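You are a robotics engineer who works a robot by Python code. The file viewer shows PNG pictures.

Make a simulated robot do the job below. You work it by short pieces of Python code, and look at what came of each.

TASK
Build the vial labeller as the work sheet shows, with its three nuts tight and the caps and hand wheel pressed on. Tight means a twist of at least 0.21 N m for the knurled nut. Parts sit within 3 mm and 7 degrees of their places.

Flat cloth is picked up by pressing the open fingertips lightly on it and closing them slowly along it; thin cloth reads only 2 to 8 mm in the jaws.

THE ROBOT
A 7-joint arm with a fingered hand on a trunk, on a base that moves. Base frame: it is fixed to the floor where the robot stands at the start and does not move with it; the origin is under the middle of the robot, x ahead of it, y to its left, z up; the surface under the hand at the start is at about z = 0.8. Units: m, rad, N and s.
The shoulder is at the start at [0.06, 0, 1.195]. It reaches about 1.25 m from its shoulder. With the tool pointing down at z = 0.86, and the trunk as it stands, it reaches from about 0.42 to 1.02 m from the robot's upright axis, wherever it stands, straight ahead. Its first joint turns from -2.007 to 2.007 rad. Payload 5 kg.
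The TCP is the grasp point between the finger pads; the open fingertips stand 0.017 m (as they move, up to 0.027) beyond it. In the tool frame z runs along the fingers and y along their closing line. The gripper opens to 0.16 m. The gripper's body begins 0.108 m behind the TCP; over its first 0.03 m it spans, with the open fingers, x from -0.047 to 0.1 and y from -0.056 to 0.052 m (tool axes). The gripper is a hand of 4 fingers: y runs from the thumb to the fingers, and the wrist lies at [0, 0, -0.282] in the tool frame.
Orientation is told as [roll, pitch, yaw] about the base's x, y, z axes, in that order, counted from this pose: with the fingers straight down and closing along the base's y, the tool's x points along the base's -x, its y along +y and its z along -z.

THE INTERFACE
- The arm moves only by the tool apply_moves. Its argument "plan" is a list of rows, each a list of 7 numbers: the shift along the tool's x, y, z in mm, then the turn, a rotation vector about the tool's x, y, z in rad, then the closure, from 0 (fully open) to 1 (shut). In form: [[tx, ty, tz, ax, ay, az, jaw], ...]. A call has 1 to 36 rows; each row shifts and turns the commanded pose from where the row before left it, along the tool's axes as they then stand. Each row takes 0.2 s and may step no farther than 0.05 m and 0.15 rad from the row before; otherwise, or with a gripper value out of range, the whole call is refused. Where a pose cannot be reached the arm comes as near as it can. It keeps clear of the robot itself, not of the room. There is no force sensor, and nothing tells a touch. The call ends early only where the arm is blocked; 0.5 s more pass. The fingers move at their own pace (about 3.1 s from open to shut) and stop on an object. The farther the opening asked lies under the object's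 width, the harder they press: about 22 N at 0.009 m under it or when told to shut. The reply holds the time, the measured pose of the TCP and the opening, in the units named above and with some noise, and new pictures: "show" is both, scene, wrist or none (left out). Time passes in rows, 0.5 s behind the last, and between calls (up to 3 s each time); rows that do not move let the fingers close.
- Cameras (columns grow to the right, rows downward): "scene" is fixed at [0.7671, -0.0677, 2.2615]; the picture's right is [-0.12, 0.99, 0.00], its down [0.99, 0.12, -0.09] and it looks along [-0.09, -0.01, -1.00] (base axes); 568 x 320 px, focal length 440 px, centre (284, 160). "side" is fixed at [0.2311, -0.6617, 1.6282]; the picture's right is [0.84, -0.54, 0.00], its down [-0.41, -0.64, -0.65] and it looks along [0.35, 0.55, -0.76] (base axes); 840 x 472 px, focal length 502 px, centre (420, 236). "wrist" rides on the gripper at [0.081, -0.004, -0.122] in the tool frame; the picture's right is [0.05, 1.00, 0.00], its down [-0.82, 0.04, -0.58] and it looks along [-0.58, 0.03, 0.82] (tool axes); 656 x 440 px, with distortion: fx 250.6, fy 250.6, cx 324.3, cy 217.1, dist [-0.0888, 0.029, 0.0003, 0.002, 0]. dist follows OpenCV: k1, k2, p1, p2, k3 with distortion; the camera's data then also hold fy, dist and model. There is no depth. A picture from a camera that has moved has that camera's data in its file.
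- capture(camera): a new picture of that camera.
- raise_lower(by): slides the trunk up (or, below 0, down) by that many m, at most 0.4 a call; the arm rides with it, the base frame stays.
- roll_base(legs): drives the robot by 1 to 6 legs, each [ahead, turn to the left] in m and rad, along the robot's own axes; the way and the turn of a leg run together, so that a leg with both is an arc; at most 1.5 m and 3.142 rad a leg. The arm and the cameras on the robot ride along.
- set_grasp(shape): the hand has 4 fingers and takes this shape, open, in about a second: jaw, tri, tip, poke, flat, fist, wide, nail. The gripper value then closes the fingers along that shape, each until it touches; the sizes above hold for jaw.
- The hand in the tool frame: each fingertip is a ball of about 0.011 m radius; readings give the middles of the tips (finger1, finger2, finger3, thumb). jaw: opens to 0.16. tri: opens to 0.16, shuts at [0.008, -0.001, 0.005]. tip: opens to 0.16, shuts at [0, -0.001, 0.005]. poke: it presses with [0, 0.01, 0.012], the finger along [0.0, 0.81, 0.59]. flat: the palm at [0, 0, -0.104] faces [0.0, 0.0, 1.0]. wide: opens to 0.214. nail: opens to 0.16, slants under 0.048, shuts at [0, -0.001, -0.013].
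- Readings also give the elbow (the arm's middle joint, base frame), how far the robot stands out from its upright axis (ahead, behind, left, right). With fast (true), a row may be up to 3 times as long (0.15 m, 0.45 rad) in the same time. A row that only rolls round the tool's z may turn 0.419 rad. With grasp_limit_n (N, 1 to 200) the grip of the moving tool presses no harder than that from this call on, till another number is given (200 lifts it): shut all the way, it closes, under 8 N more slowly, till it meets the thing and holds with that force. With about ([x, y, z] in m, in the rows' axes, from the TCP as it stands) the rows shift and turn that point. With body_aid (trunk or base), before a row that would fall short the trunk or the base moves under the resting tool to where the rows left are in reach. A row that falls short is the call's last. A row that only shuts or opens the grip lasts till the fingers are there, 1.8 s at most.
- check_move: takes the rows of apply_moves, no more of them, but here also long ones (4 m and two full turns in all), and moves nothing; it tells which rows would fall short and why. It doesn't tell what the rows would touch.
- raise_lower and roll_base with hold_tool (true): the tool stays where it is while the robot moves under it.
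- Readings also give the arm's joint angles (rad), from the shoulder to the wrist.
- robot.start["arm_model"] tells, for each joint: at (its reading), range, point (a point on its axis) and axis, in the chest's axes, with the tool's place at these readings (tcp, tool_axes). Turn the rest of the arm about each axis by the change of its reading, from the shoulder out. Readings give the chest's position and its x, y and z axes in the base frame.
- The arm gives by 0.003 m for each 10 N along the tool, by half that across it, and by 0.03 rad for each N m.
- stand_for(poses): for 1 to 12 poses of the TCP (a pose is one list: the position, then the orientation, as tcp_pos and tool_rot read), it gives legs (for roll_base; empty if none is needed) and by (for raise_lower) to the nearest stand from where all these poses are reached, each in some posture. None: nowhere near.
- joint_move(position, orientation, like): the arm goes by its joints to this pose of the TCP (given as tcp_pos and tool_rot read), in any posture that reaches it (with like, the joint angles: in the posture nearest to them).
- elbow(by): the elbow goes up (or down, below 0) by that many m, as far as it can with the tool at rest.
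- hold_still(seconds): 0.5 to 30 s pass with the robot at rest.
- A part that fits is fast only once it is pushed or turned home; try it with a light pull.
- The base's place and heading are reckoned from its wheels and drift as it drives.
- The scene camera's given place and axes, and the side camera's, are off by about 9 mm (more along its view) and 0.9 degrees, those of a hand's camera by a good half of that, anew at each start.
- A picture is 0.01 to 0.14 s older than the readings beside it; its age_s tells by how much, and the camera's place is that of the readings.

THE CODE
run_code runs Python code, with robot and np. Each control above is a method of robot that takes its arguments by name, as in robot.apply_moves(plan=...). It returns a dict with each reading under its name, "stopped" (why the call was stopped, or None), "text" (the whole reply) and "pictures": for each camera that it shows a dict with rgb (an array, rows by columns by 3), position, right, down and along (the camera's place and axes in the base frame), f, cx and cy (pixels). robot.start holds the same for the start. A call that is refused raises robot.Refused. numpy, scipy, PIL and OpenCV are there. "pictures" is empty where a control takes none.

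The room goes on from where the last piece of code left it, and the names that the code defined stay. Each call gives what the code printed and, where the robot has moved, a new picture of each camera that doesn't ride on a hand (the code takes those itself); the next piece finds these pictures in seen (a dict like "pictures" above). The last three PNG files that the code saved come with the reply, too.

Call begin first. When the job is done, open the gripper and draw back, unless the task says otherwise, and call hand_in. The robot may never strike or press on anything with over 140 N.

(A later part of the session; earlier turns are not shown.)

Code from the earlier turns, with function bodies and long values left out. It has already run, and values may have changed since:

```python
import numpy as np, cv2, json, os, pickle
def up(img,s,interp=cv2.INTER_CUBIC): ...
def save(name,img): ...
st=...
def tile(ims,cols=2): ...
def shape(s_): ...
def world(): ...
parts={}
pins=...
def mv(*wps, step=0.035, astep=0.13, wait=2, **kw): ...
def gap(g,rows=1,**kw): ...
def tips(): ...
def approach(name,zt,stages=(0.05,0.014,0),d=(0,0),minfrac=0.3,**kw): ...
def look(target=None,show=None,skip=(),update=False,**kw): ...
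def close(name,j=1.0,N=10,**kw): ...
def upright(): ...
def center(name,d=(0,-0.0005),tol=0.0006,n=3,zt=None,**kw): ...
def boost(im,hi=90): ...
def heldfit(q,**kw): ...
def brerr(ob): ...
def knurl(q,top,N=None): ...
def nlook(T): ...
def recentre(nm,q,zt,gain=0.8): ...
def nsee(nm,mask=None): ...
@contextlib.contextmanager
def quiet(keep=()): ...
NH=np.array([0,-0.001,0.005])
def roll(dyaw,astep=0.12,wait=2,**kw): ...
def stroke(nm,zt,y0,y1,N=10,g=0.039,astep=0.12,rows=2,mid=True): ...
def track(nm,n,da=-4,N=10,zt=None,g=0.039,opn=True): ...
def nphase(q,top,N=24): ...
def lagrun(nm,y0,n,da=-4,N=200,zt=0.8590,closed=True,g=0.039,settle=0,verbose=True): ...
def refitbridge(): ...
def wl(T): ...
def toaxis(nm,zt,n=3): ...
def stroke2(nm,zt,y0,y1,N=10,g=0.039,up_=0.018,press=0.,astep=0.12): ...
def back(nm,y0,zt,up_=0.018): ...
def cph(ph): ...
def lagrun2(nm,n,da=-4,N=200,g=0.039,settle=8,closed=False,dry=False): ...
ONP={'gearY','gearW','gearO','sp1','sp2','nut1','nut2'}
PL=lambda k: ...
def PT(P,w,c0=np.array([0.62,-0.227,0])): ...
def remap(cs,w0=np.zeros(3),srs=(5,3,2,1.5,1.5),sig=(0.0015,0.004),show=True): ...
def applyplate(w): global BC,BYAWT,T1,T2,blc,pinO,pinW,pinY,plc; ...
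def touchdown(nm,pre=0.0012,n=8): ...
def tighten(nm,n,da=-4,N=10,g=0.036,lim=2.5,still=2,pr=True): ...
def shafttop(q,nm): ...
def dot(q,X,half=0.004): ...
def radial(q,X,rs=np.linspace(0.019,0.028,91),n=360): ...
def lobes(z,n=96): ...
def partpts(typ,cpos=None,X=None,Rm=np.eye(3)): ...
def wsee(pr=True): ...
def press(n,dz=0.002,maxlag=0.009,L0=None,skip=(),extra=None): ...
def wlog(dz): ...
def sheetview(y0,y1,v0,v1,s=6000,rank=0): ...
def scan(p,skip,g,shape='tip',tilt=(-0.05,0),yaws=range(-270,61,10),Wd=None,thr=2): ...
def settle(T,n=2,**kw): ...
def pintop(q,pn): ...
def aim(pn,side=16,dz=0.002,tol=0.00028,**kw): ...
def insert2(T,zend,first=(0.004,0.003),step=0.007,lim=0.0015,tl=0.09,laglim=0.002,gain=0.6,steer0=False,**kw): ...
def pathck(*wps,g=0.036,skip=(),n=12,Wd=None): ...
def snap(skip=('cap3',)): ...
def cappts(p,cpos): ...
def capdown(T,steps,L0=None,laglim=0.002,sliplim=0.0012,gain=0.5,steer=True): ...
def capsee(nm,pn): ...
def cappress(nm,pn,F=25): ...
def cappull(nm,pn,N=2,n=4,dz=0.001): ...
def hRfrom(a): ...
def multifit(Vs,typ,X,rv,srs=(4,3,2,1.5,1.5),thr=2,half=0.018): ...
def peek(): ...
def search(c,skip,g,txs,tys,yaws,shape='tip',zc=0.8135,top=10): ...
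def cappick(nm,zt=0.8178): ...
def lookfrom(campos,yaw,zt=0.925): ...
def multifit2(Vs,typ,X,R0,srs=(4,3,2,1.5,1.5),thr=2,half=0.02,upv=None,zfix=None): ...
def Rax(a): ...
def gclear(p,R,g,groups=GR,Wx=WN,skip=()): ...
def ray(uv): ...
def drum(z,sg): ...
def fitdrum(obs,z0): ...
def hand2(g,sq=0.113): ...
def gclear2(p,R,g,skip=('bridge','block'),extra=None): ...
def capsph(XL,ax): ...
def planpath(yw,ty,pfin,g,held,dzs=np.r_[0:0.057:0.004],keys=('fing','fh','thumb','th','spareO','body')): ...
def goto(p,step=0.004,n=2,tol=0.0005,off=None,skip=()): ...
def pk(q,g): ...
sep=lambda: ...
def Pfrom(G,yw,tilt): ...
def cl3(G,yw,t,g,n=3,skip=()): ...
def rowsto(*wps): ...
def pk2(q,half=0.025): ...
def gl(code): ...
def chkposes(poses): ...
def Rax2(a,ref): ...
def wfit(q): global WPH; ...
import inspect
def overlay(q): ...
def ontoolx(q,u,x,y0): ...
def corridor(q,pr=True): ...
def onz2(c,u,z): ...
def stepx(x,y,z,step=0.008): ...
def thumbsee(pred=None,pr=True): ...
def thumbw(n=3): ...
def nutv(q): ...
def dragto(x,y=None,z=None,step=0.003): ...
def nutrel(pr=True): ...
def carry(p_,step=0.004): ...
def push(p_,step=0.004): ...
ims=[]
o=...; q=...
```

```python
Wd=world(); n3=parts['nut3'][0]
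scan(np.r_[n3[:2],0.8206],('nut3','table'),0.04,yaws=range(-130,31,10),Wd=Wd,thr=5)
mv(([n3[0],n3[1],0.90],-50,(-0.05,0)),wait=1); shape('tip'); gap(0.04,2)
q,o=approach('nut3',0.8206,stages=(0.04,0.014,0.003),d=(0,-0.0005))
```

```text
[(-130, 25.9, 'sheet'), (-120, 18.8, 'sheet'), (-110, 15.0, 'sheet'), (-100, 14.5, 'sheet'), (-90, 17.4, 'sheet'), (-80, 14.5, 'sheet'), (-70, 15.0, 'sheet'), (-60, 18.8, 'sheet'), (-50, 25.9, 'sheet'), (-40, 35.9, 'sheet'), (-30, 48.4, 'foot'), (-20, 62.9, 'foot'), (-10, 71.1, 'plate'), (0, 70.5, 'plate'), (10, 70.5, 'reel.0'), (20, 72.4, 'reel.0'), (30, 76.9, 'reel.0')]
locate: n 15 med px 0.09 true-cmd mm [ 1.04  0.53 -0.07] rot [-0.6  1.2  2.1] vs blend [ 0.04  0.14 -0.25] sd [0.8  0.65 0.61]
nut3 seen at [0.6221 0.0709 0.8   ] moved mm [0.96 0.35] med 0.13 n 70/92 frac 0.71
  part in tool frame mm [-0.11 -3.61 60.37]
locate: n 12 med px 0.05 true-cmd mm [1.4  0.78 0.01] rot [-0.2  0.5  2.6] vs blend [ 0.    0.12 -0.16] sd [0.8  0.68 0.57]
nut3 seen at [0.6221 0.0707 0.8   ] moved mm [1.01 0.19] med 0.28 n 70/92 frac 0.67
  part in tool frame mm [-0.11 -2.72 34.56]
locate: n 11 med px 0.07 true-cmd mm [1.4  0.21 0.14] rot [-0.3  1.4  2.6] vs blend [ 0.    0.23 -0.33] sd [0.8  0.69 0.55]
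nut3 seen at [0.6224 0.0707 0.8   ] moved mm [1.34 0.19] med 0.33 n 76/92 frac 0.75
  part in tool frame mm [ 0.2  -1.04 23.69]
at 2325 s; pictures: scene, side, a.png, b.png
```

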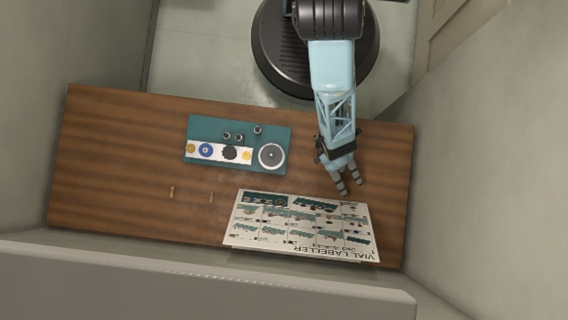

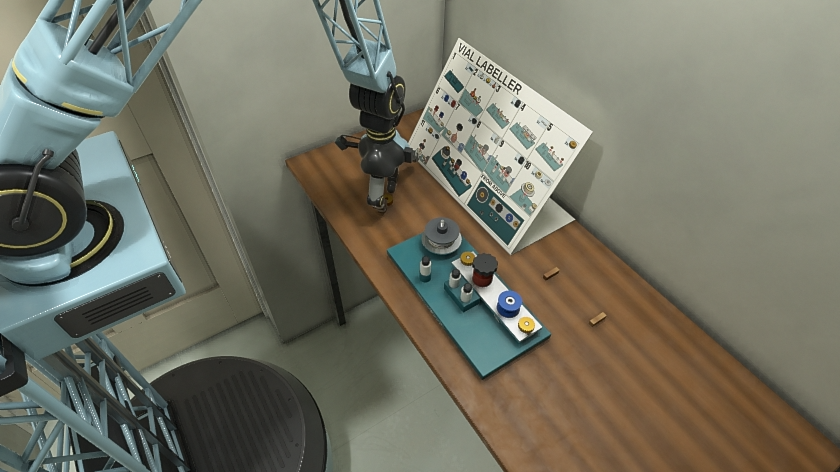

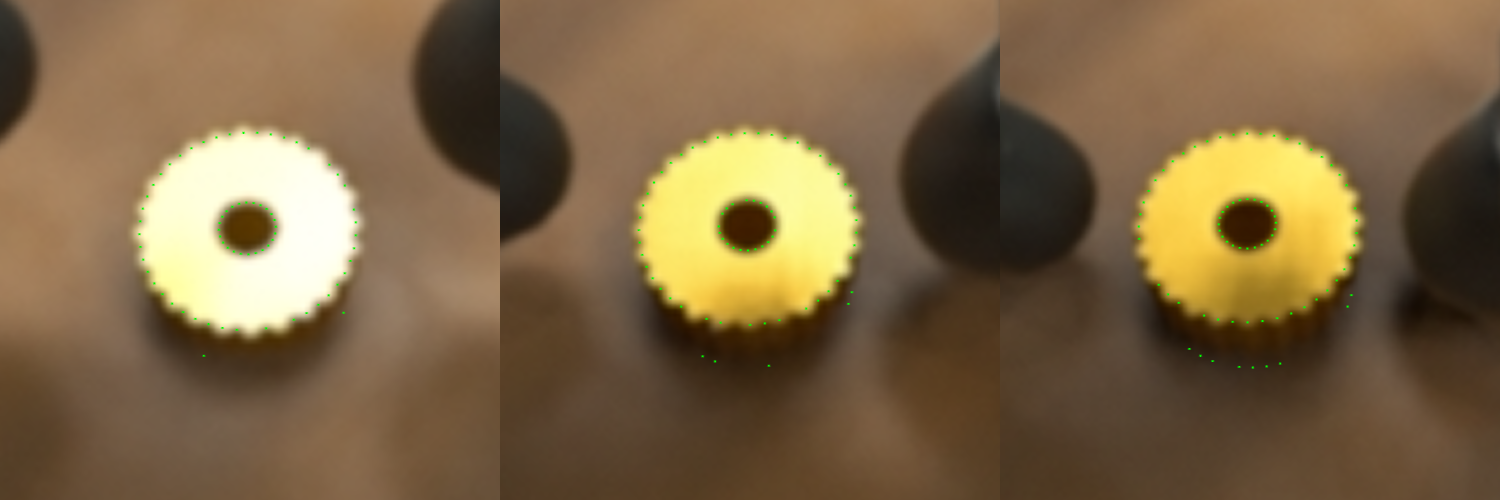

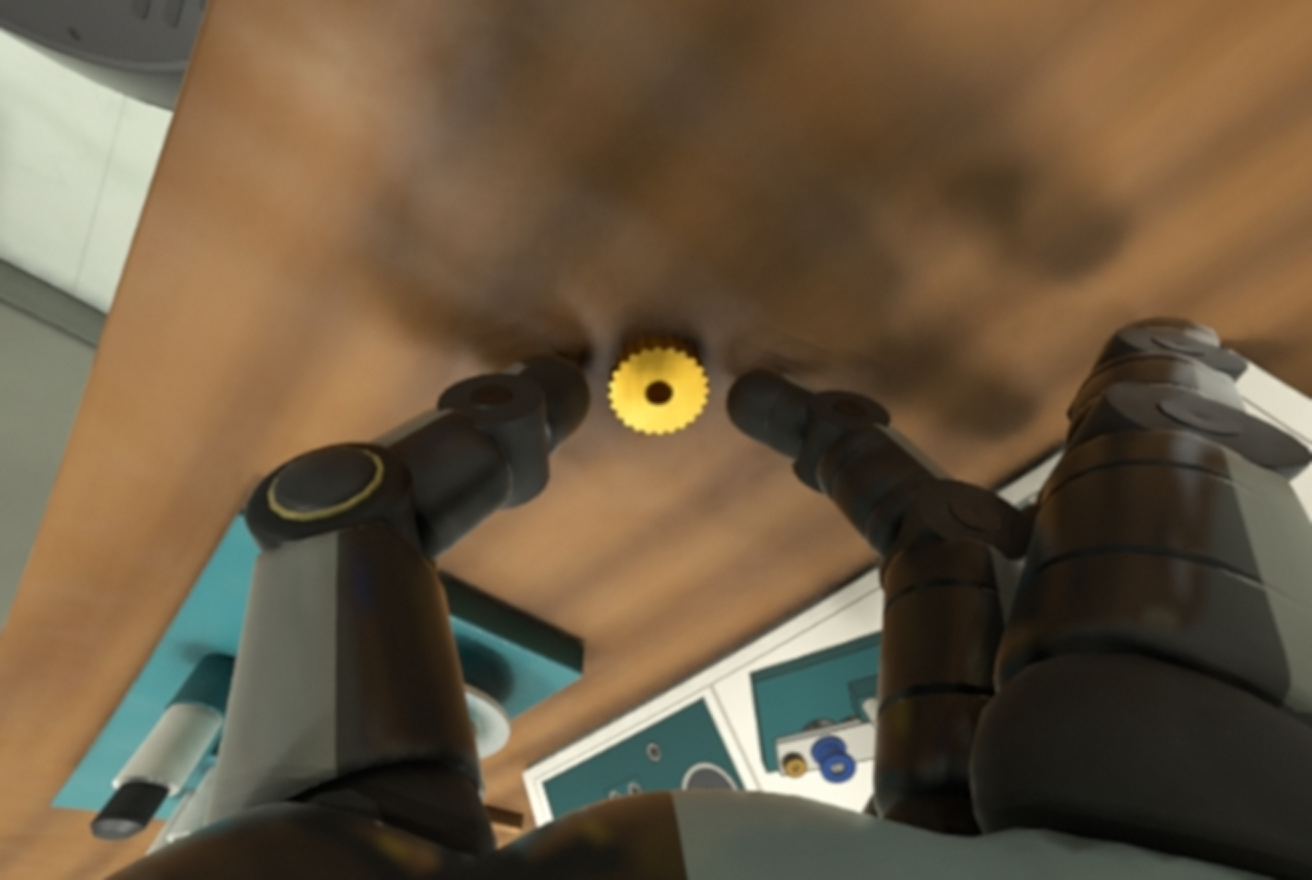

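```python
q,o=center('nut3',zt=0.8204,n=4)
print(np.round((np.array(st.r['tcp_pos'])-st.p)*1e3,1))
q,o=close('nut3',1.0,7); print(sep())
mv((st.p+[0,0,0.006],None,None,0.003),wait=2)
ims=[]
for i in range(4):
    with quiet(('held',)): q,o=look(update=True)
    print(sep(),tips()); ims.append(o['img']); mv(wait=5)
save('a.png',tile(ims,4))
```

```text
locate: n 11 med px 0.08 true-cmd mm [1.4  0.21 0.14] rot [-0.3  1.4  2.6] vs blend [ 0.    0.23 -0.33] sd [0.8  0.69 0.55]
nut3 seen at [0.6224 0.0707 0.8   ] moved mm [-0.05  0.02] med 0.33 n 78/93 frac 0.76
  part off the pinch (tool mm) [0.26 0.18 3.35] tcp z 0.8237
locate: n 11 med px 0.04 true-cmd mm [1.42 0.04 0.54] rot [-0.8  0.4  2.1] vs blend [-0.   -0.12  0.18] sd [0.8  0.69 0.54]
nut3 seen at [0.6224 0.0709 0.8001] moved mm [-0.08  0.16] med 0.31 n 80/93 frac 0.73
  part off the pinch (tool mm) [0.32 0.18 1.08] tcp z 0.8215
locate: n 10 med px 0.09 true-cmd mm [1.47 0.63 0.1 ] rot [-1.1  0.4  1.7] vs blend [-0.   -0.06  0.09] sd [0.8  0.69 0.54]
nut3 seen at [0.6225 0.0708 0.8   ] moved mm [0.07 0.1 ] med 0.34 n 71/93 frac 0.67
  part off the pinch (tool mm) [-0.49 -0.28 -0.24] tcp z 0.8202
[ 2.8  1.2 -1.1]
gap 0.025 [[30.4, 103.4, 1.7], [0.0, 21.2, 5.7], [-30.2, 105.3, -0.1], [0.0, -24.5, 4.2]]
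locate: n 10 med px 0.09 true-cmd mm [1.47 0.67 0.08] rot [-1.1  0.4  1.7] vs blend [-0.   -0.06  0.09] sd [0.8  0.69 0.54]
nut3 seen at [0.6225 0.0708 0.8   ] moved mm [0.11 0.11] med 0.28 n 50/93 frac 0.49
  part in tool [-0.53 -1.53 20.07]
0.045700000000000005
held: bottom in tool mm [-0.5  -1.22 20.02] axis(world) [-0.019 -0.007] sd [ 0.18  0.16  0.36 17.56 17.8 ] med 0.27 frac 0.53
0.045700000000000005 [[30.3, 102.1, 2.1], [0.0, 21.2, 5.7], [-30.9, 94.5, 3.4], [0.0, -24.5, 4.2]]
held: bottom in tool mm [-0.48 -1.12 20.  ] axis(world) [-0.022 -0.011] sd [ 0.18  0.16  0.35 17.11 17.02] med 0.25 frac 0.55
0.045700000000000005 [[30.3, 102.1, 2.1], [0.0, 21.2, 5.7], [-30.9, 94.5, 3.4], [0.0, -24.5, 4.2]]
held: bottom in tool mm [-0.36 -1.1  19.95] axis(world) [-0.021 -0.018] sd [ 0.19  0.17  0.36 18.52 17.27] med 0.25 frac 0.51
0.045700000000000005 [[30.3, 102.1, 2.1], [0.0, 21.2, 5.7], [-30.9, 94.5, 3.4], [0.0, -24.5, 4.2]]
held: bottom in tool mm [-0.42 -1.06 19.94] axis(world) [-0.025 -0.016] sd [ 0.18  0.16  0.35 17.28 17.23] med 0.26 frac 0.54
0.045700000000000005 [[30.3, 102.1, 2.1], [0.0, 21.2, 5.7], [-30.9, 94.5, 3.4], [0.0, -24.5, 4.2]]
at 2334 s; pictures: scene, side, a.png
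```

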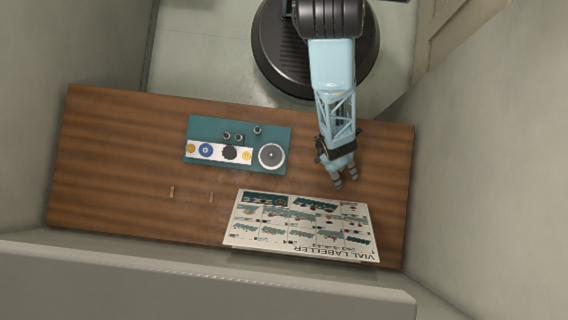

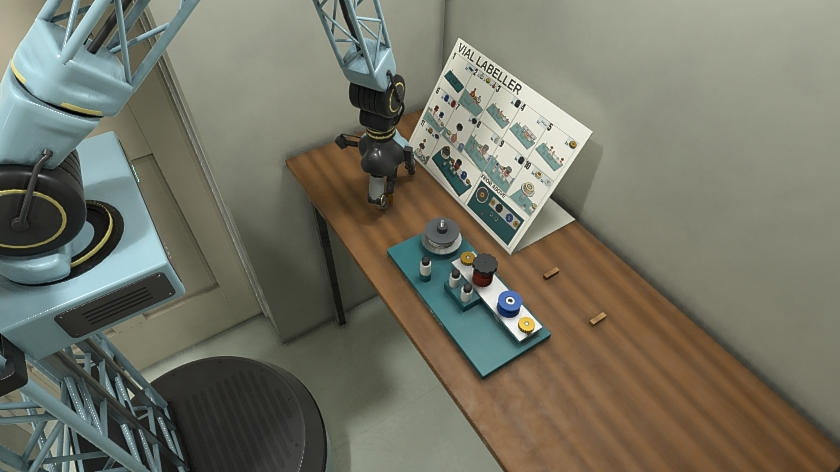

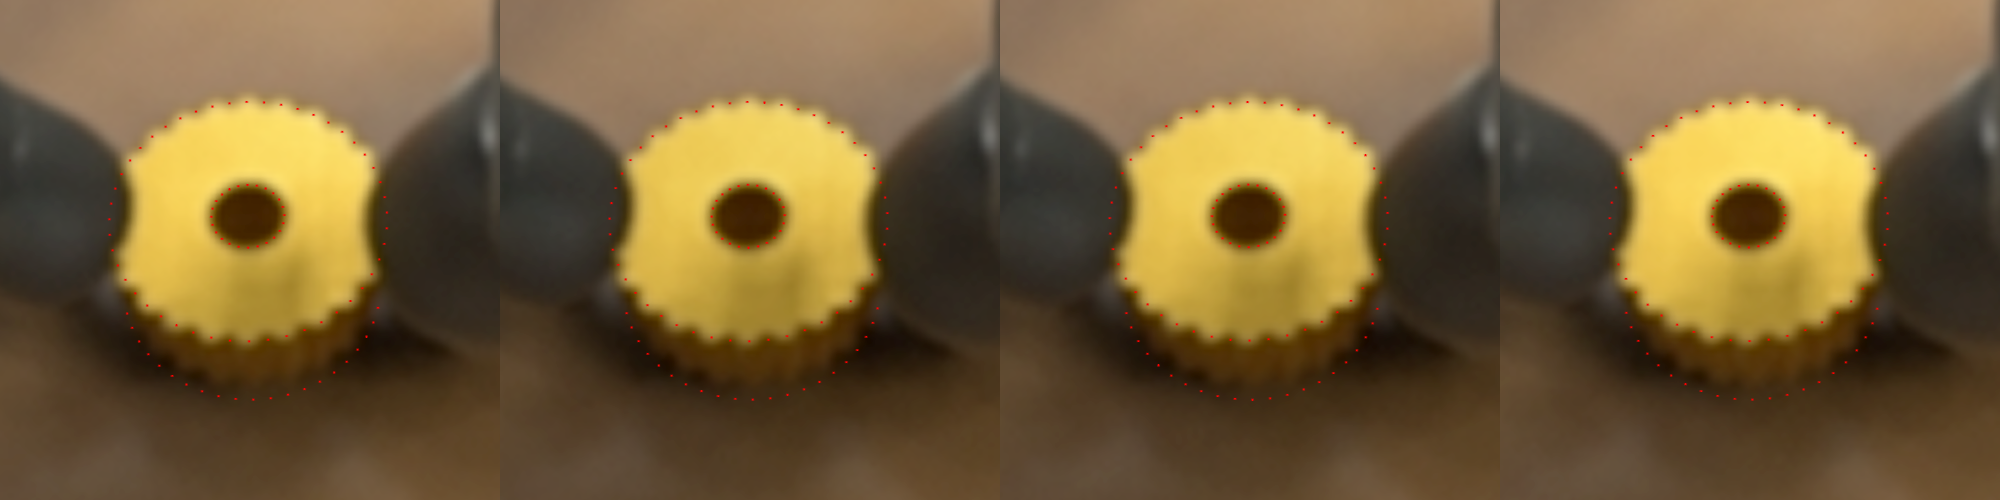

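```python
st.hR=st.R.T@np.eye(3); st.hR=st.hR if st.hR[2,2]<0 else st.hR; print(upright())
mv(([0.63,0.02,0.84],None,None,0.015),([0.635,-0.01,0.93],-60,None,0.02),wait=1); print(sep())
with quiet(('held',)): q,o=look()
T=pins['post'][0].copy()+[0.0001,0,0]
if sep()>0.044:
    mv(([0.646,-0.114,0.93],-68,None,0.02),wait=3); print(sep())
    q,o=look(T); st.hX=o['tX']; off=q['P']-st.p
    save('a.png',o['img']); save('b.png',up(q['rgb'],2))
```

```text
[-0.05 -0.  ]
0.045700000000000005
held: bottom in tool mm [-0.62 -1.54 20.01] axis(world) [-0.006  0.011] sd [ 0.17  0.19  0.38 18.29 18.22] med 0.21 frac 0.51
0.045700000000000005
locate: n 204 med px 0.24 true-cmd mm [ 2.66  1.53 -0.1 ] rot [-0.4  1.7  5.7] vs blend [ 0.94  0.3  -0.5 ] sd [0.19 0.19 0.25]
held: bottom in tool mm [ 0.02 -1.44 20.05] axis(world) [ 0.012 -0.024] sd [ 0.15  0.2   0.36 15.95 18.48] med 0.35 frac 0.57
  >> bottom - target mm [ 0.49  2.37 15.88]
at 2338 s; pictures: scene, side, a.png, b.png
```

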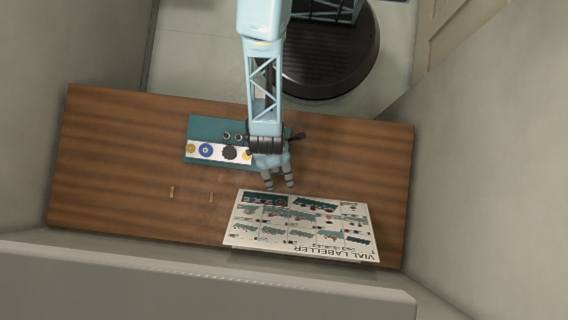

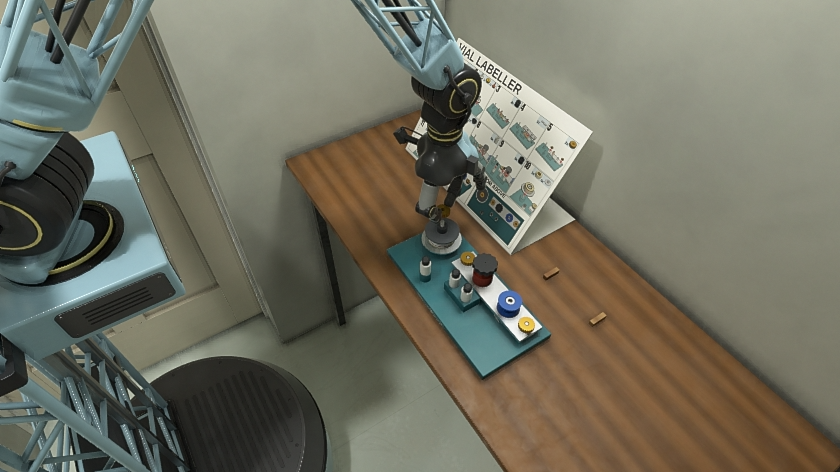

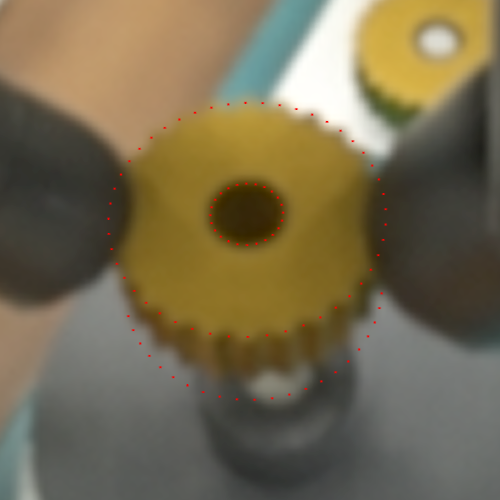

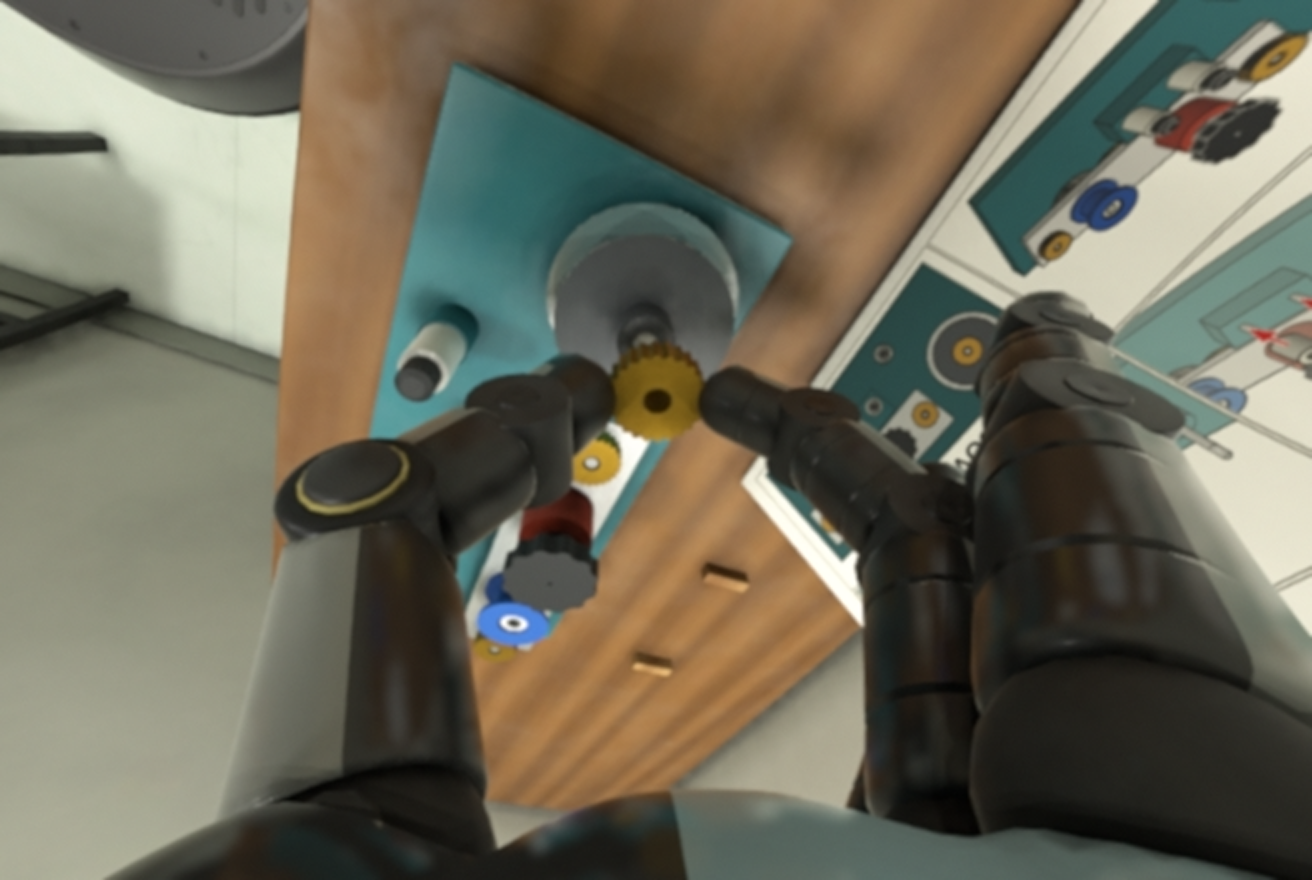

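```python
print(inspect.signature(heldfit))
def nlk(pr=True):
    with quiet(): q,o=look(T)
    o['top']=o['X']+o['R']@[0,0,0.0145]; o['e']=o['top']-T-[0,0,0.0145]; o['tt']=o['tX']+o['tR']@[0,0,0.0145]
    if pr: print('  top-based err',np.round(o['e']*1e3,2),'bottom',np.round(o['err']*1e3,2),'top in tool',np.round(o['tt']*1e3,2),'axis',np.round(o['R'][:2,2],3),'lag %.2f'%((q['P']-st.p)[2]*1e3),'sep %.4f'%sep())
    return q,o
q,o=nlk(); mv((st.p-o['e']+[0,0,0.006],None,None,0.005),wait=3)
for i in range(8):
    q,o=nlk(); e=0.7*o['e']+0.3*o['err']-[0,0,0.002]
    if np.linalg.norm(e[:2])<0.0003 and abs(e[2])<0.001: break
    mv((st.p-0.7*e,None,None,0.004),wait=3)
save('a.png',o['img'])
```

```text
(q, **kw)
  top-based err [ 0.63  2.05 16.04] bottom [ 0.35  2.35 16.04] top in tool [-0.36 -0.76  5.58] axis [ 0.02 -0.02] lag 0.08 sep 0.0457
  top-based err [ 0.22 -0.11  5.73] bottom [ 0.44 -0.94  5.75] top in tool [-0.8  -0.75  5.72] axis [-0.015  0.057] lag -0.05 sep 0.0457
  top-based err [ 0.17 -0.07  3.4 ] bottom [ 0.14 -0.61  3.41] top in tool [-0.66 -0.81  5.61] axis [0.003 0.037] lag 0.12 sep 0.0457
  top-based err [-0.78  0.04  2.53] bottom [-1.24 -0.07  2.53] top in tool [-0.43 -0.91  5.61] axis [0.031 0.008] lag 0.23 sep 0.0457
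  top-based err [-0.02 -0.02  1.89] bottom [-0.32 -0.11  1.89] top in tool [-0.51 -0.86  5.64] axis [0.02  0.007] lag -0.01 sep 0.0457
at 2342 s; pictures: scene, side, a.png
```

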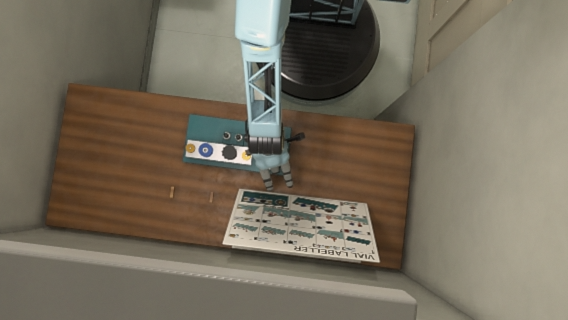

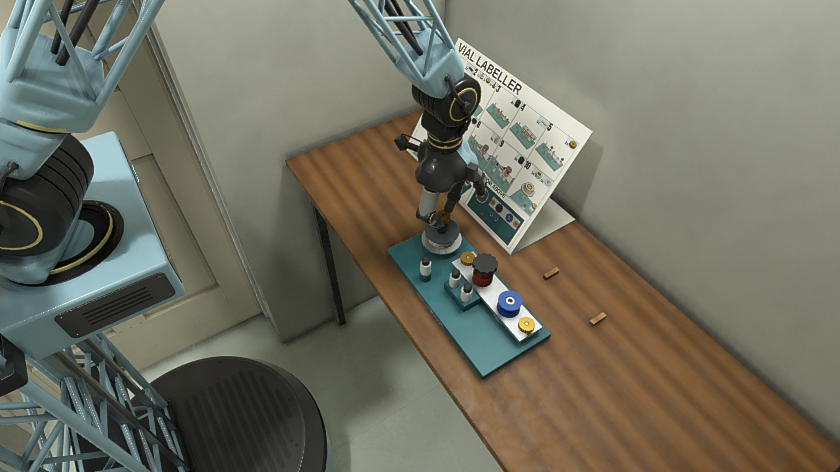

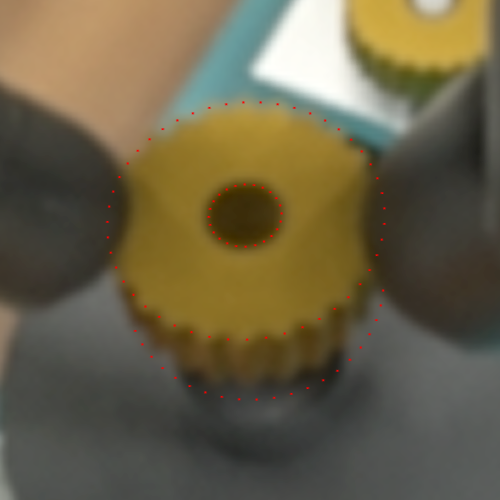

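```python
ims=[]; t0=o['tt'].copy()
for i,dz in enumerate((0.003,0.002,0.002,0.002,0.0015,0.0015,0.0015)):
    lat=-0.5*o['e'][:2] if i else np.zeros(2)
    mv((st.p+np.r_[lat,-dz],None,None,0.002),wait=2); q,o=nlk(); ims.append(o['img'])
    if np.linalg.norm(o['tt']-t0)>0.0012 or np.linalg.norm(o['R'][:2,2])>0.11 or (q['P']-st.p)[2]>0.0012: print('stop'); break
save('a.png',tile(ims[-6:],3))
```

```text
top-based err [ 0.42 -0.09 -1.42] bottom [ 0.84 -0.66 -1.4 ] top in tool [-0.75 -0.74  5.64] axis [-0.029  0.04 ] lag -0.32 sep 0.0457
  top-based err [-0.7  -0.15 -3.8 ] bottom [-0.88 -0.14 -3.8 ] top in tool [-0.54 -0.88  5.74] axis [ 0.012 -0.   ] lag -0.60 sep 0.0457
  top-based err [-0.67 -0.2  -4.96] bottom [-1.31 -0.5  -4.94] top in tool [-0.49 -0.97  5.71] axis [0.044 0.021] lag 0.22 sep 0.0457
  top-based err [-0.07 -0.34 -7.23] bottom [ 0.38 -0.83 -7.21] top in tool [-0.83 -0.77  5.78] axis [-0.031  0.034] lag 0.02 sep 0.0457
  top-based err [-0.57  0.17 -8.66] bottom [ 0.27 -0.25 -8.63] top in tool [-0.27 -0.92  5.61] axis [-0.058  0.029] lag -0.08 sep 0.0473
  top-based err [-0.34 -0.15 -9.55] bottom [-0.42 -0.43 -9.54] top in tool [-0.57 -0.91  5.68] axis [0.006 0.019] lag 0.59 sep 0.0473
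  top-based err [ -0.12  -0.43 -10.08] bottom [  0.18  -1.24 -10.06] top in tool [-0.96 -0.96  5.78] axis [-0.021  0.056] lag 1.66 sep 0.0473
stop
at 2348 s; pictures: scene, side, a.png
```

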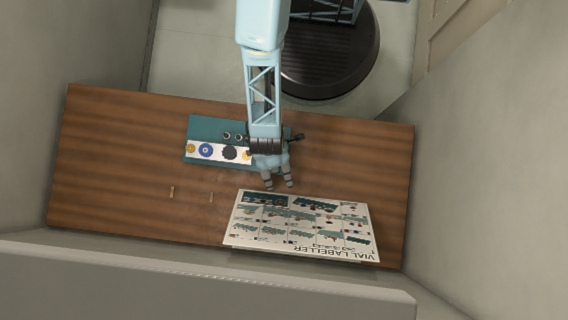

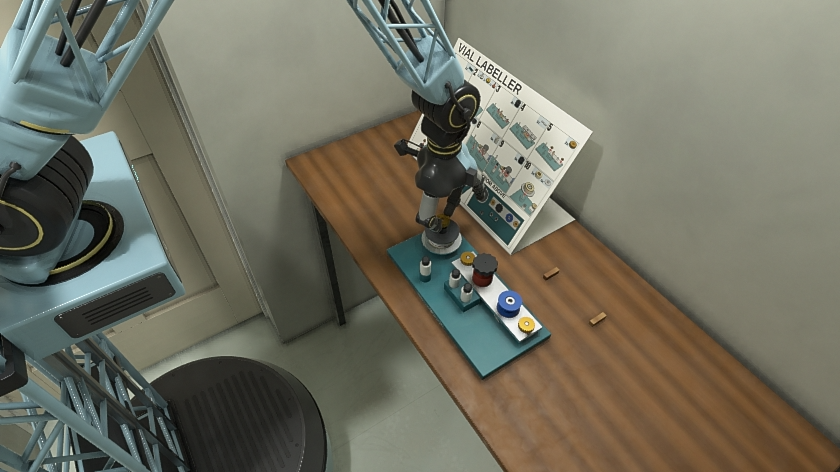

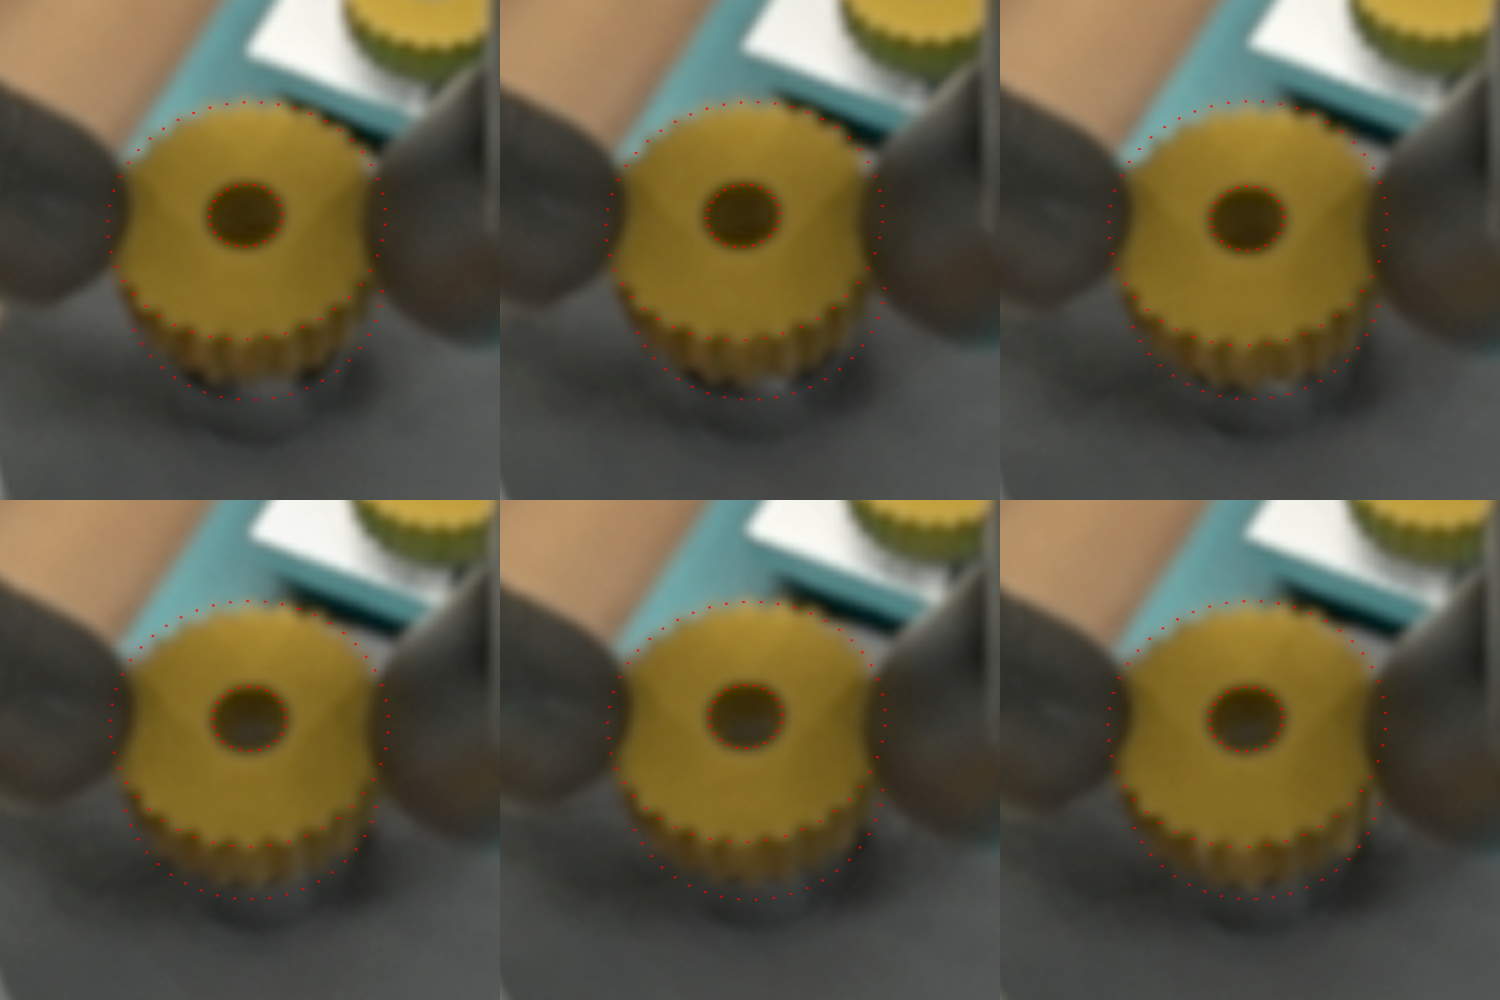

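```python
mv((st.p+[0,0,0.001],),wait=1)
gap(0.04,2); parts['nut3']=(np.r_[pins['post'][0][:2],0.884],'nut'); st.held=None; ONP.add('nut3')
mv((None,None,(0,0)),wait=3)
q,o=nsee('nut3'); print(NH)
Wd=world()
for z_ in (0.899,0.895):
    print(z_); scan(np.r_[pins['post'][0][:2],z_],('nut3','post'),0.04,tilt=(0,0),yaws=range(-170,91,10),Wd=Wd,thr=3)
save('a.png',o['img']); print(st.r["joints allow a turn about the tool's z of"])
```

```text
locate: n 264 med px 0.25 true-cmd mm [ 2.1   0.84 -0.28] rot [-3.8 -2.2  6.4] vs blend [ 0.59  0.57 -1.03] sd [0.14 0.14 0.2 ]
   nut3 bottom 0.8848 off [-0.12 -0.16] frac 0.61 | tcp z 0.9032 yaw -68.0 | phase [(10.6, 113.0), (13.0, 28.0), (12.3, 107.0)] axis in tool [-0.07 -1.27]
[ 0.    -0.001  0.005]
0.899
   [(-140, 12.4, 'disc.1'), (-130, 12.4, 'disc.1'), (-120, 12.4, 'disc.1'), (-110, 12.5, 'disc.1'), (-100, 12.5, 'disc.1'), (-90, 12.5, 'disc.1'), (-80, 12.5, 'disc.1'), (-70, 12.5, 'disc.1'), (-60, 12.5, 'disc.1'), (-50, 12.5, 'disc.1'), (-40, 12.5, 'disc.1'), (-30, 12.5, 'disc.1'), (-20, 12.4, 'disc.1'), (-10, 12.4, 'disc.1'), (0, 12.4, 'disc.1'), (10, 12.4, 'disc.1'), (20, 12.4, 'disc.1'), (30, 12.4, 'disc.1'), (40, 12.4, 'disc.1'), (50, 12.4, 'disc.1'), (60, 12.4, 'disc.1'), (70, 12.4, 'disc.1'), (80, 12.4, 'disc.1'), (90, 12.4, 'disc.1')]
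0.895
   [(-140, 10.5, 'disc.1'), (-130, 10.5, 'disc.1'), (-120, 10.5, 'disc.1'), (-110, 10.5, 'disc.1'), (-100, 10.5, 'disc.1'), (-90, 10.5, 'disc.1'), (-80, 10.5, 'disc.1'), (-70, 10.5, 'disc.1'), (-60, 10.5, 'disc.1'), (-50, 10.5, 'disc.1'), (-40, 10.5, 'disc.1'), (-30, 10.5, 'disc.1'), (-20, 10.5, 'disc.1'), (-10, 10.5, 'disc.1'), (0, 10.5, 'disc.1'), (10, 10.5, 'disc.1'), (20, 10.5, 'disc.1'), (30, 10.5, 'disc.1'), (40, 10.5, 'disc.1'), (50, 10.5, 'disc.1'), (60, 10.5, 'disc.1'), (70, 10.5, 'disc.1'), (80, 10.5, 'disc.1'), (90, 10.5, 'disc.1')]
[4.538, -3.316]
at 2351 s; pictures: scene, side, a.png
```

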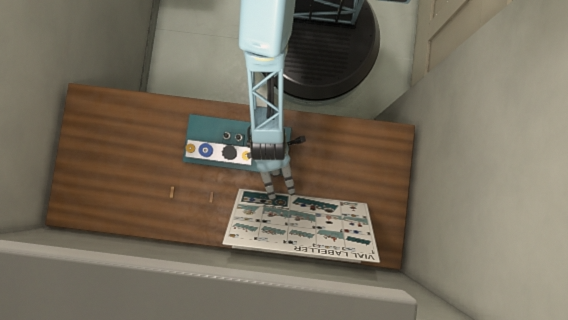

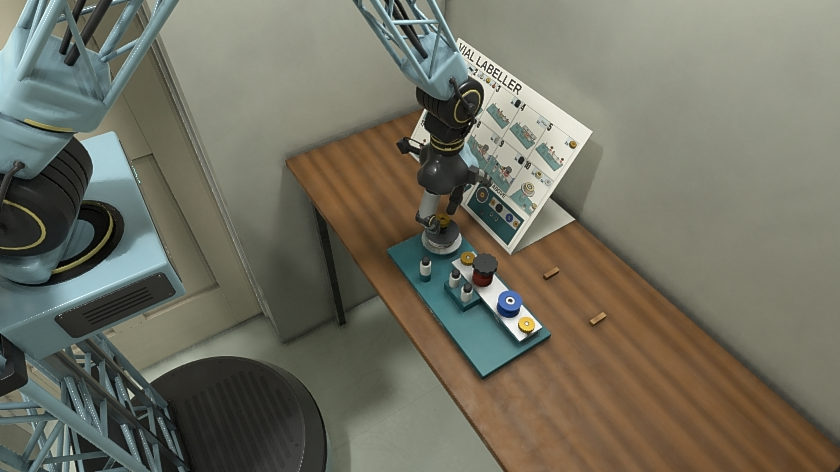

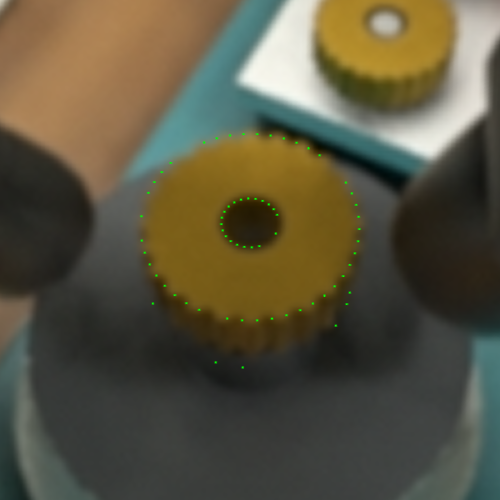

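```python
ims=[]
for i in range(4):
    zt=parts['nut3'][0][2]+0.0155
    q,o=stroke2('nut3',zt,10,-110,N=10,g=0.04,up_=0,press=0.0005); ims.append(o['img']); print('   ',o['ph'],np.round(q['R'].T@(np.r_[parts['nut3'][0][:2],q['P'][2]-0.005]-q['P'])*1e3,1))
save('a.png',tile(ims,4))
```

```text
nut3 bottom 0.8842 ph 11.1 tcpz 0.9003 -> bottom 0.8847 tcpz 0.9001 gap 0.0253 0.0245 t-c [2.2 1.  0.4]
    [(np.float64(4.8), np.float64(51.0)), (np.float64(6.1), np.float64(20.0)), (np.float64(5.7), np.float64(124.0))] [-0.7  0.2  5. ]
nut3 bottom 0.8838 ph 5.0 tcpz 0.8994 -> bottom 0.8844 tcpz 0.8993 gap 0.0235 0.0235 t-c [1.5 0.1 0.1]
    [(np.float64(7.9), np.float64(45.0)), (np.float64(9.3), np.float64(22.0)), (np.float64(9.0), np.float64(123.0))] [0.3 0.5 5. ]
nut3 bottom 0.8836 ph 7.6 tcpz 0.9000 -> bottom 0.8839 tcpz 0.8999 gap 0.0219 0.0222 t-c [1.8 0.5 0.4]
    [(np.float64(10.3), np.float64(42.0)), (np.float64(9.9), np.float64(27.0)), (np.float64(11.1), np.float64(107.0))] [-0.5  0.6  5. ]
nut3 bottom 0.8833 ph 10.0 tcpz 0.8996 -> bottom 0.8837 tcpz 0.8996 gap 0.0234 0.0232 t-c [ 2.1 -0.3  0.6]
    [(np.float64(11.7), np.float64(47.0)), (np.float64(12.7), np.float64(19.0)), (np.float64(12.6), np.float64(105.0))] [0.1 0.  5. ]
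at 2399 s; pictures: scene, side, a.png
```

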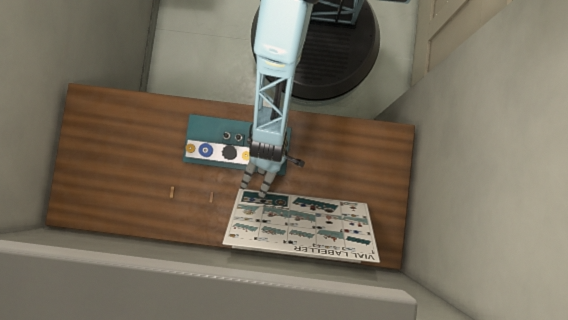

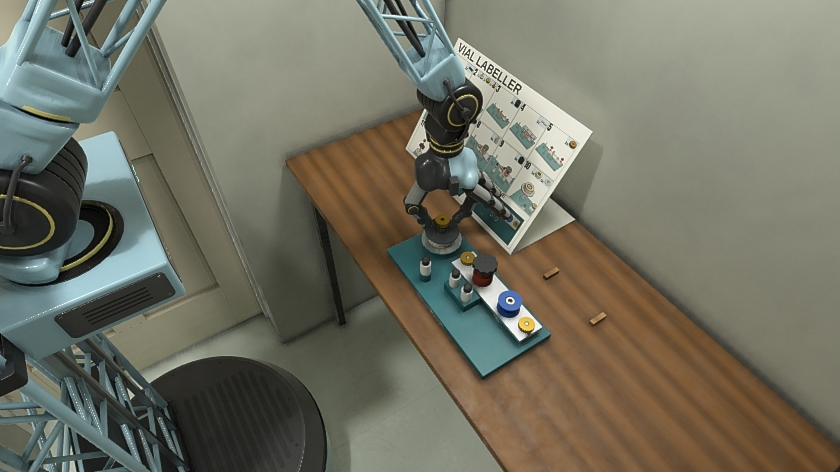

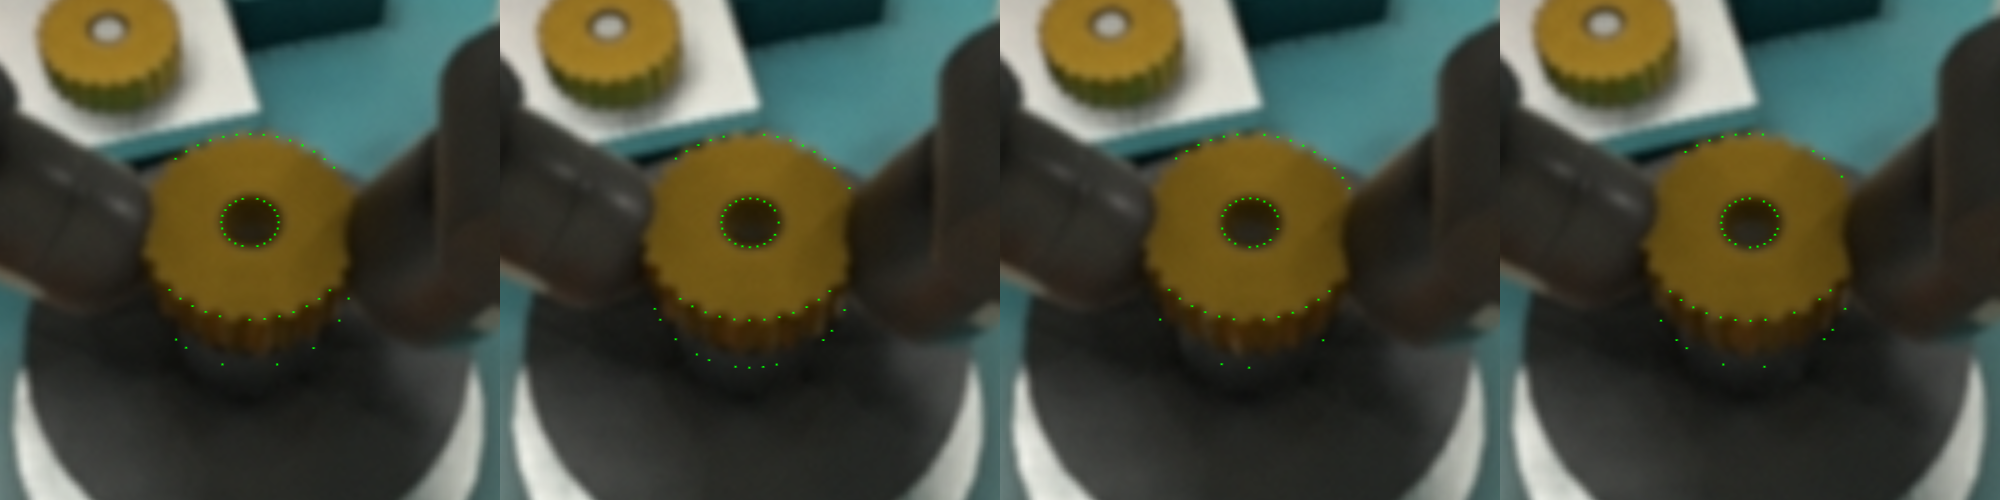

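```python
ims=[]
for i in range(5):
    zt=parts['nut3'][0][2]+0.0152
    q,o=stroke2('nut3',zt,10,-110,N=10,g=0.04,up_=0,press=0.0005); ims.append(o['img']); ax=np.round(q['R'].T@(np.r_[parts['nut3'][0][:2],q['P'][2]-0.005]-q['P'])*1e3,1); print('   ',np.round(o['ph'],1).tolist(),ax)
    if abs(ax[0])>2: break
save('a.png',tile(ims,3))
```

```text
nut3 bottom 0.8827 ph 10.8 tcpz 0.8995 -> bottom 0.8831 tcpz 0.8991 gap 0.0236 0.0238 t-c [1.9 0.1 0.6]
    [[12.3, 43.0], [13.7, 14.0], [13.7, 121.0]] [-0.1  0.3  5. ]
nut3 bottom 0.8821 ph 12.3 tcpz 0.8980 -> bottom 0.8828 tcpz 0.8984 gap 0.0234 0.0225 t-c [1.8 0.1 0.4]
    [[13.0, 47.0], [0.3, 19.0], [0.1, 120.0]] [-0.2  0.5  5. ]
nut3 bottom 0.8819 ph 13.8 tcpz 0.8978 -> bottom 0.8821 tcpz 0.8973 gap 0.0223 0.0224 t-c [ 2.3  0.1 -0.2]
    [[13.3, 54.0], [14.9, 22.0], [0.2, 125.0]] [-0.3 -0.   5. ]
nut3 bottom 0.8815 ph 13.9 tcpz 0.8976 -> bottom 0.8818 tcpz 0.8968 gap 0.0229 0.0233 t-c [ 2.2 -0.1 -0.2]
    [[13.4, 52.0], [0.2, 22.0], [0.9, 118.0]] [-0.1  0.   5. ]
nut3 bottom 0.8811 ph 14.3 tcpz 0.8973 -> bottom 0.8815 tcpz 0.8969 gap 0.0237 0.0236 t-c [1.9 0.1 0.4]
    [[14.1, 49.0], [0.7, 21.0], [0.8, 134.0]] [-0.1  0.4  5. ]
at 2459 s; pictures: scene, side, a.png
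```

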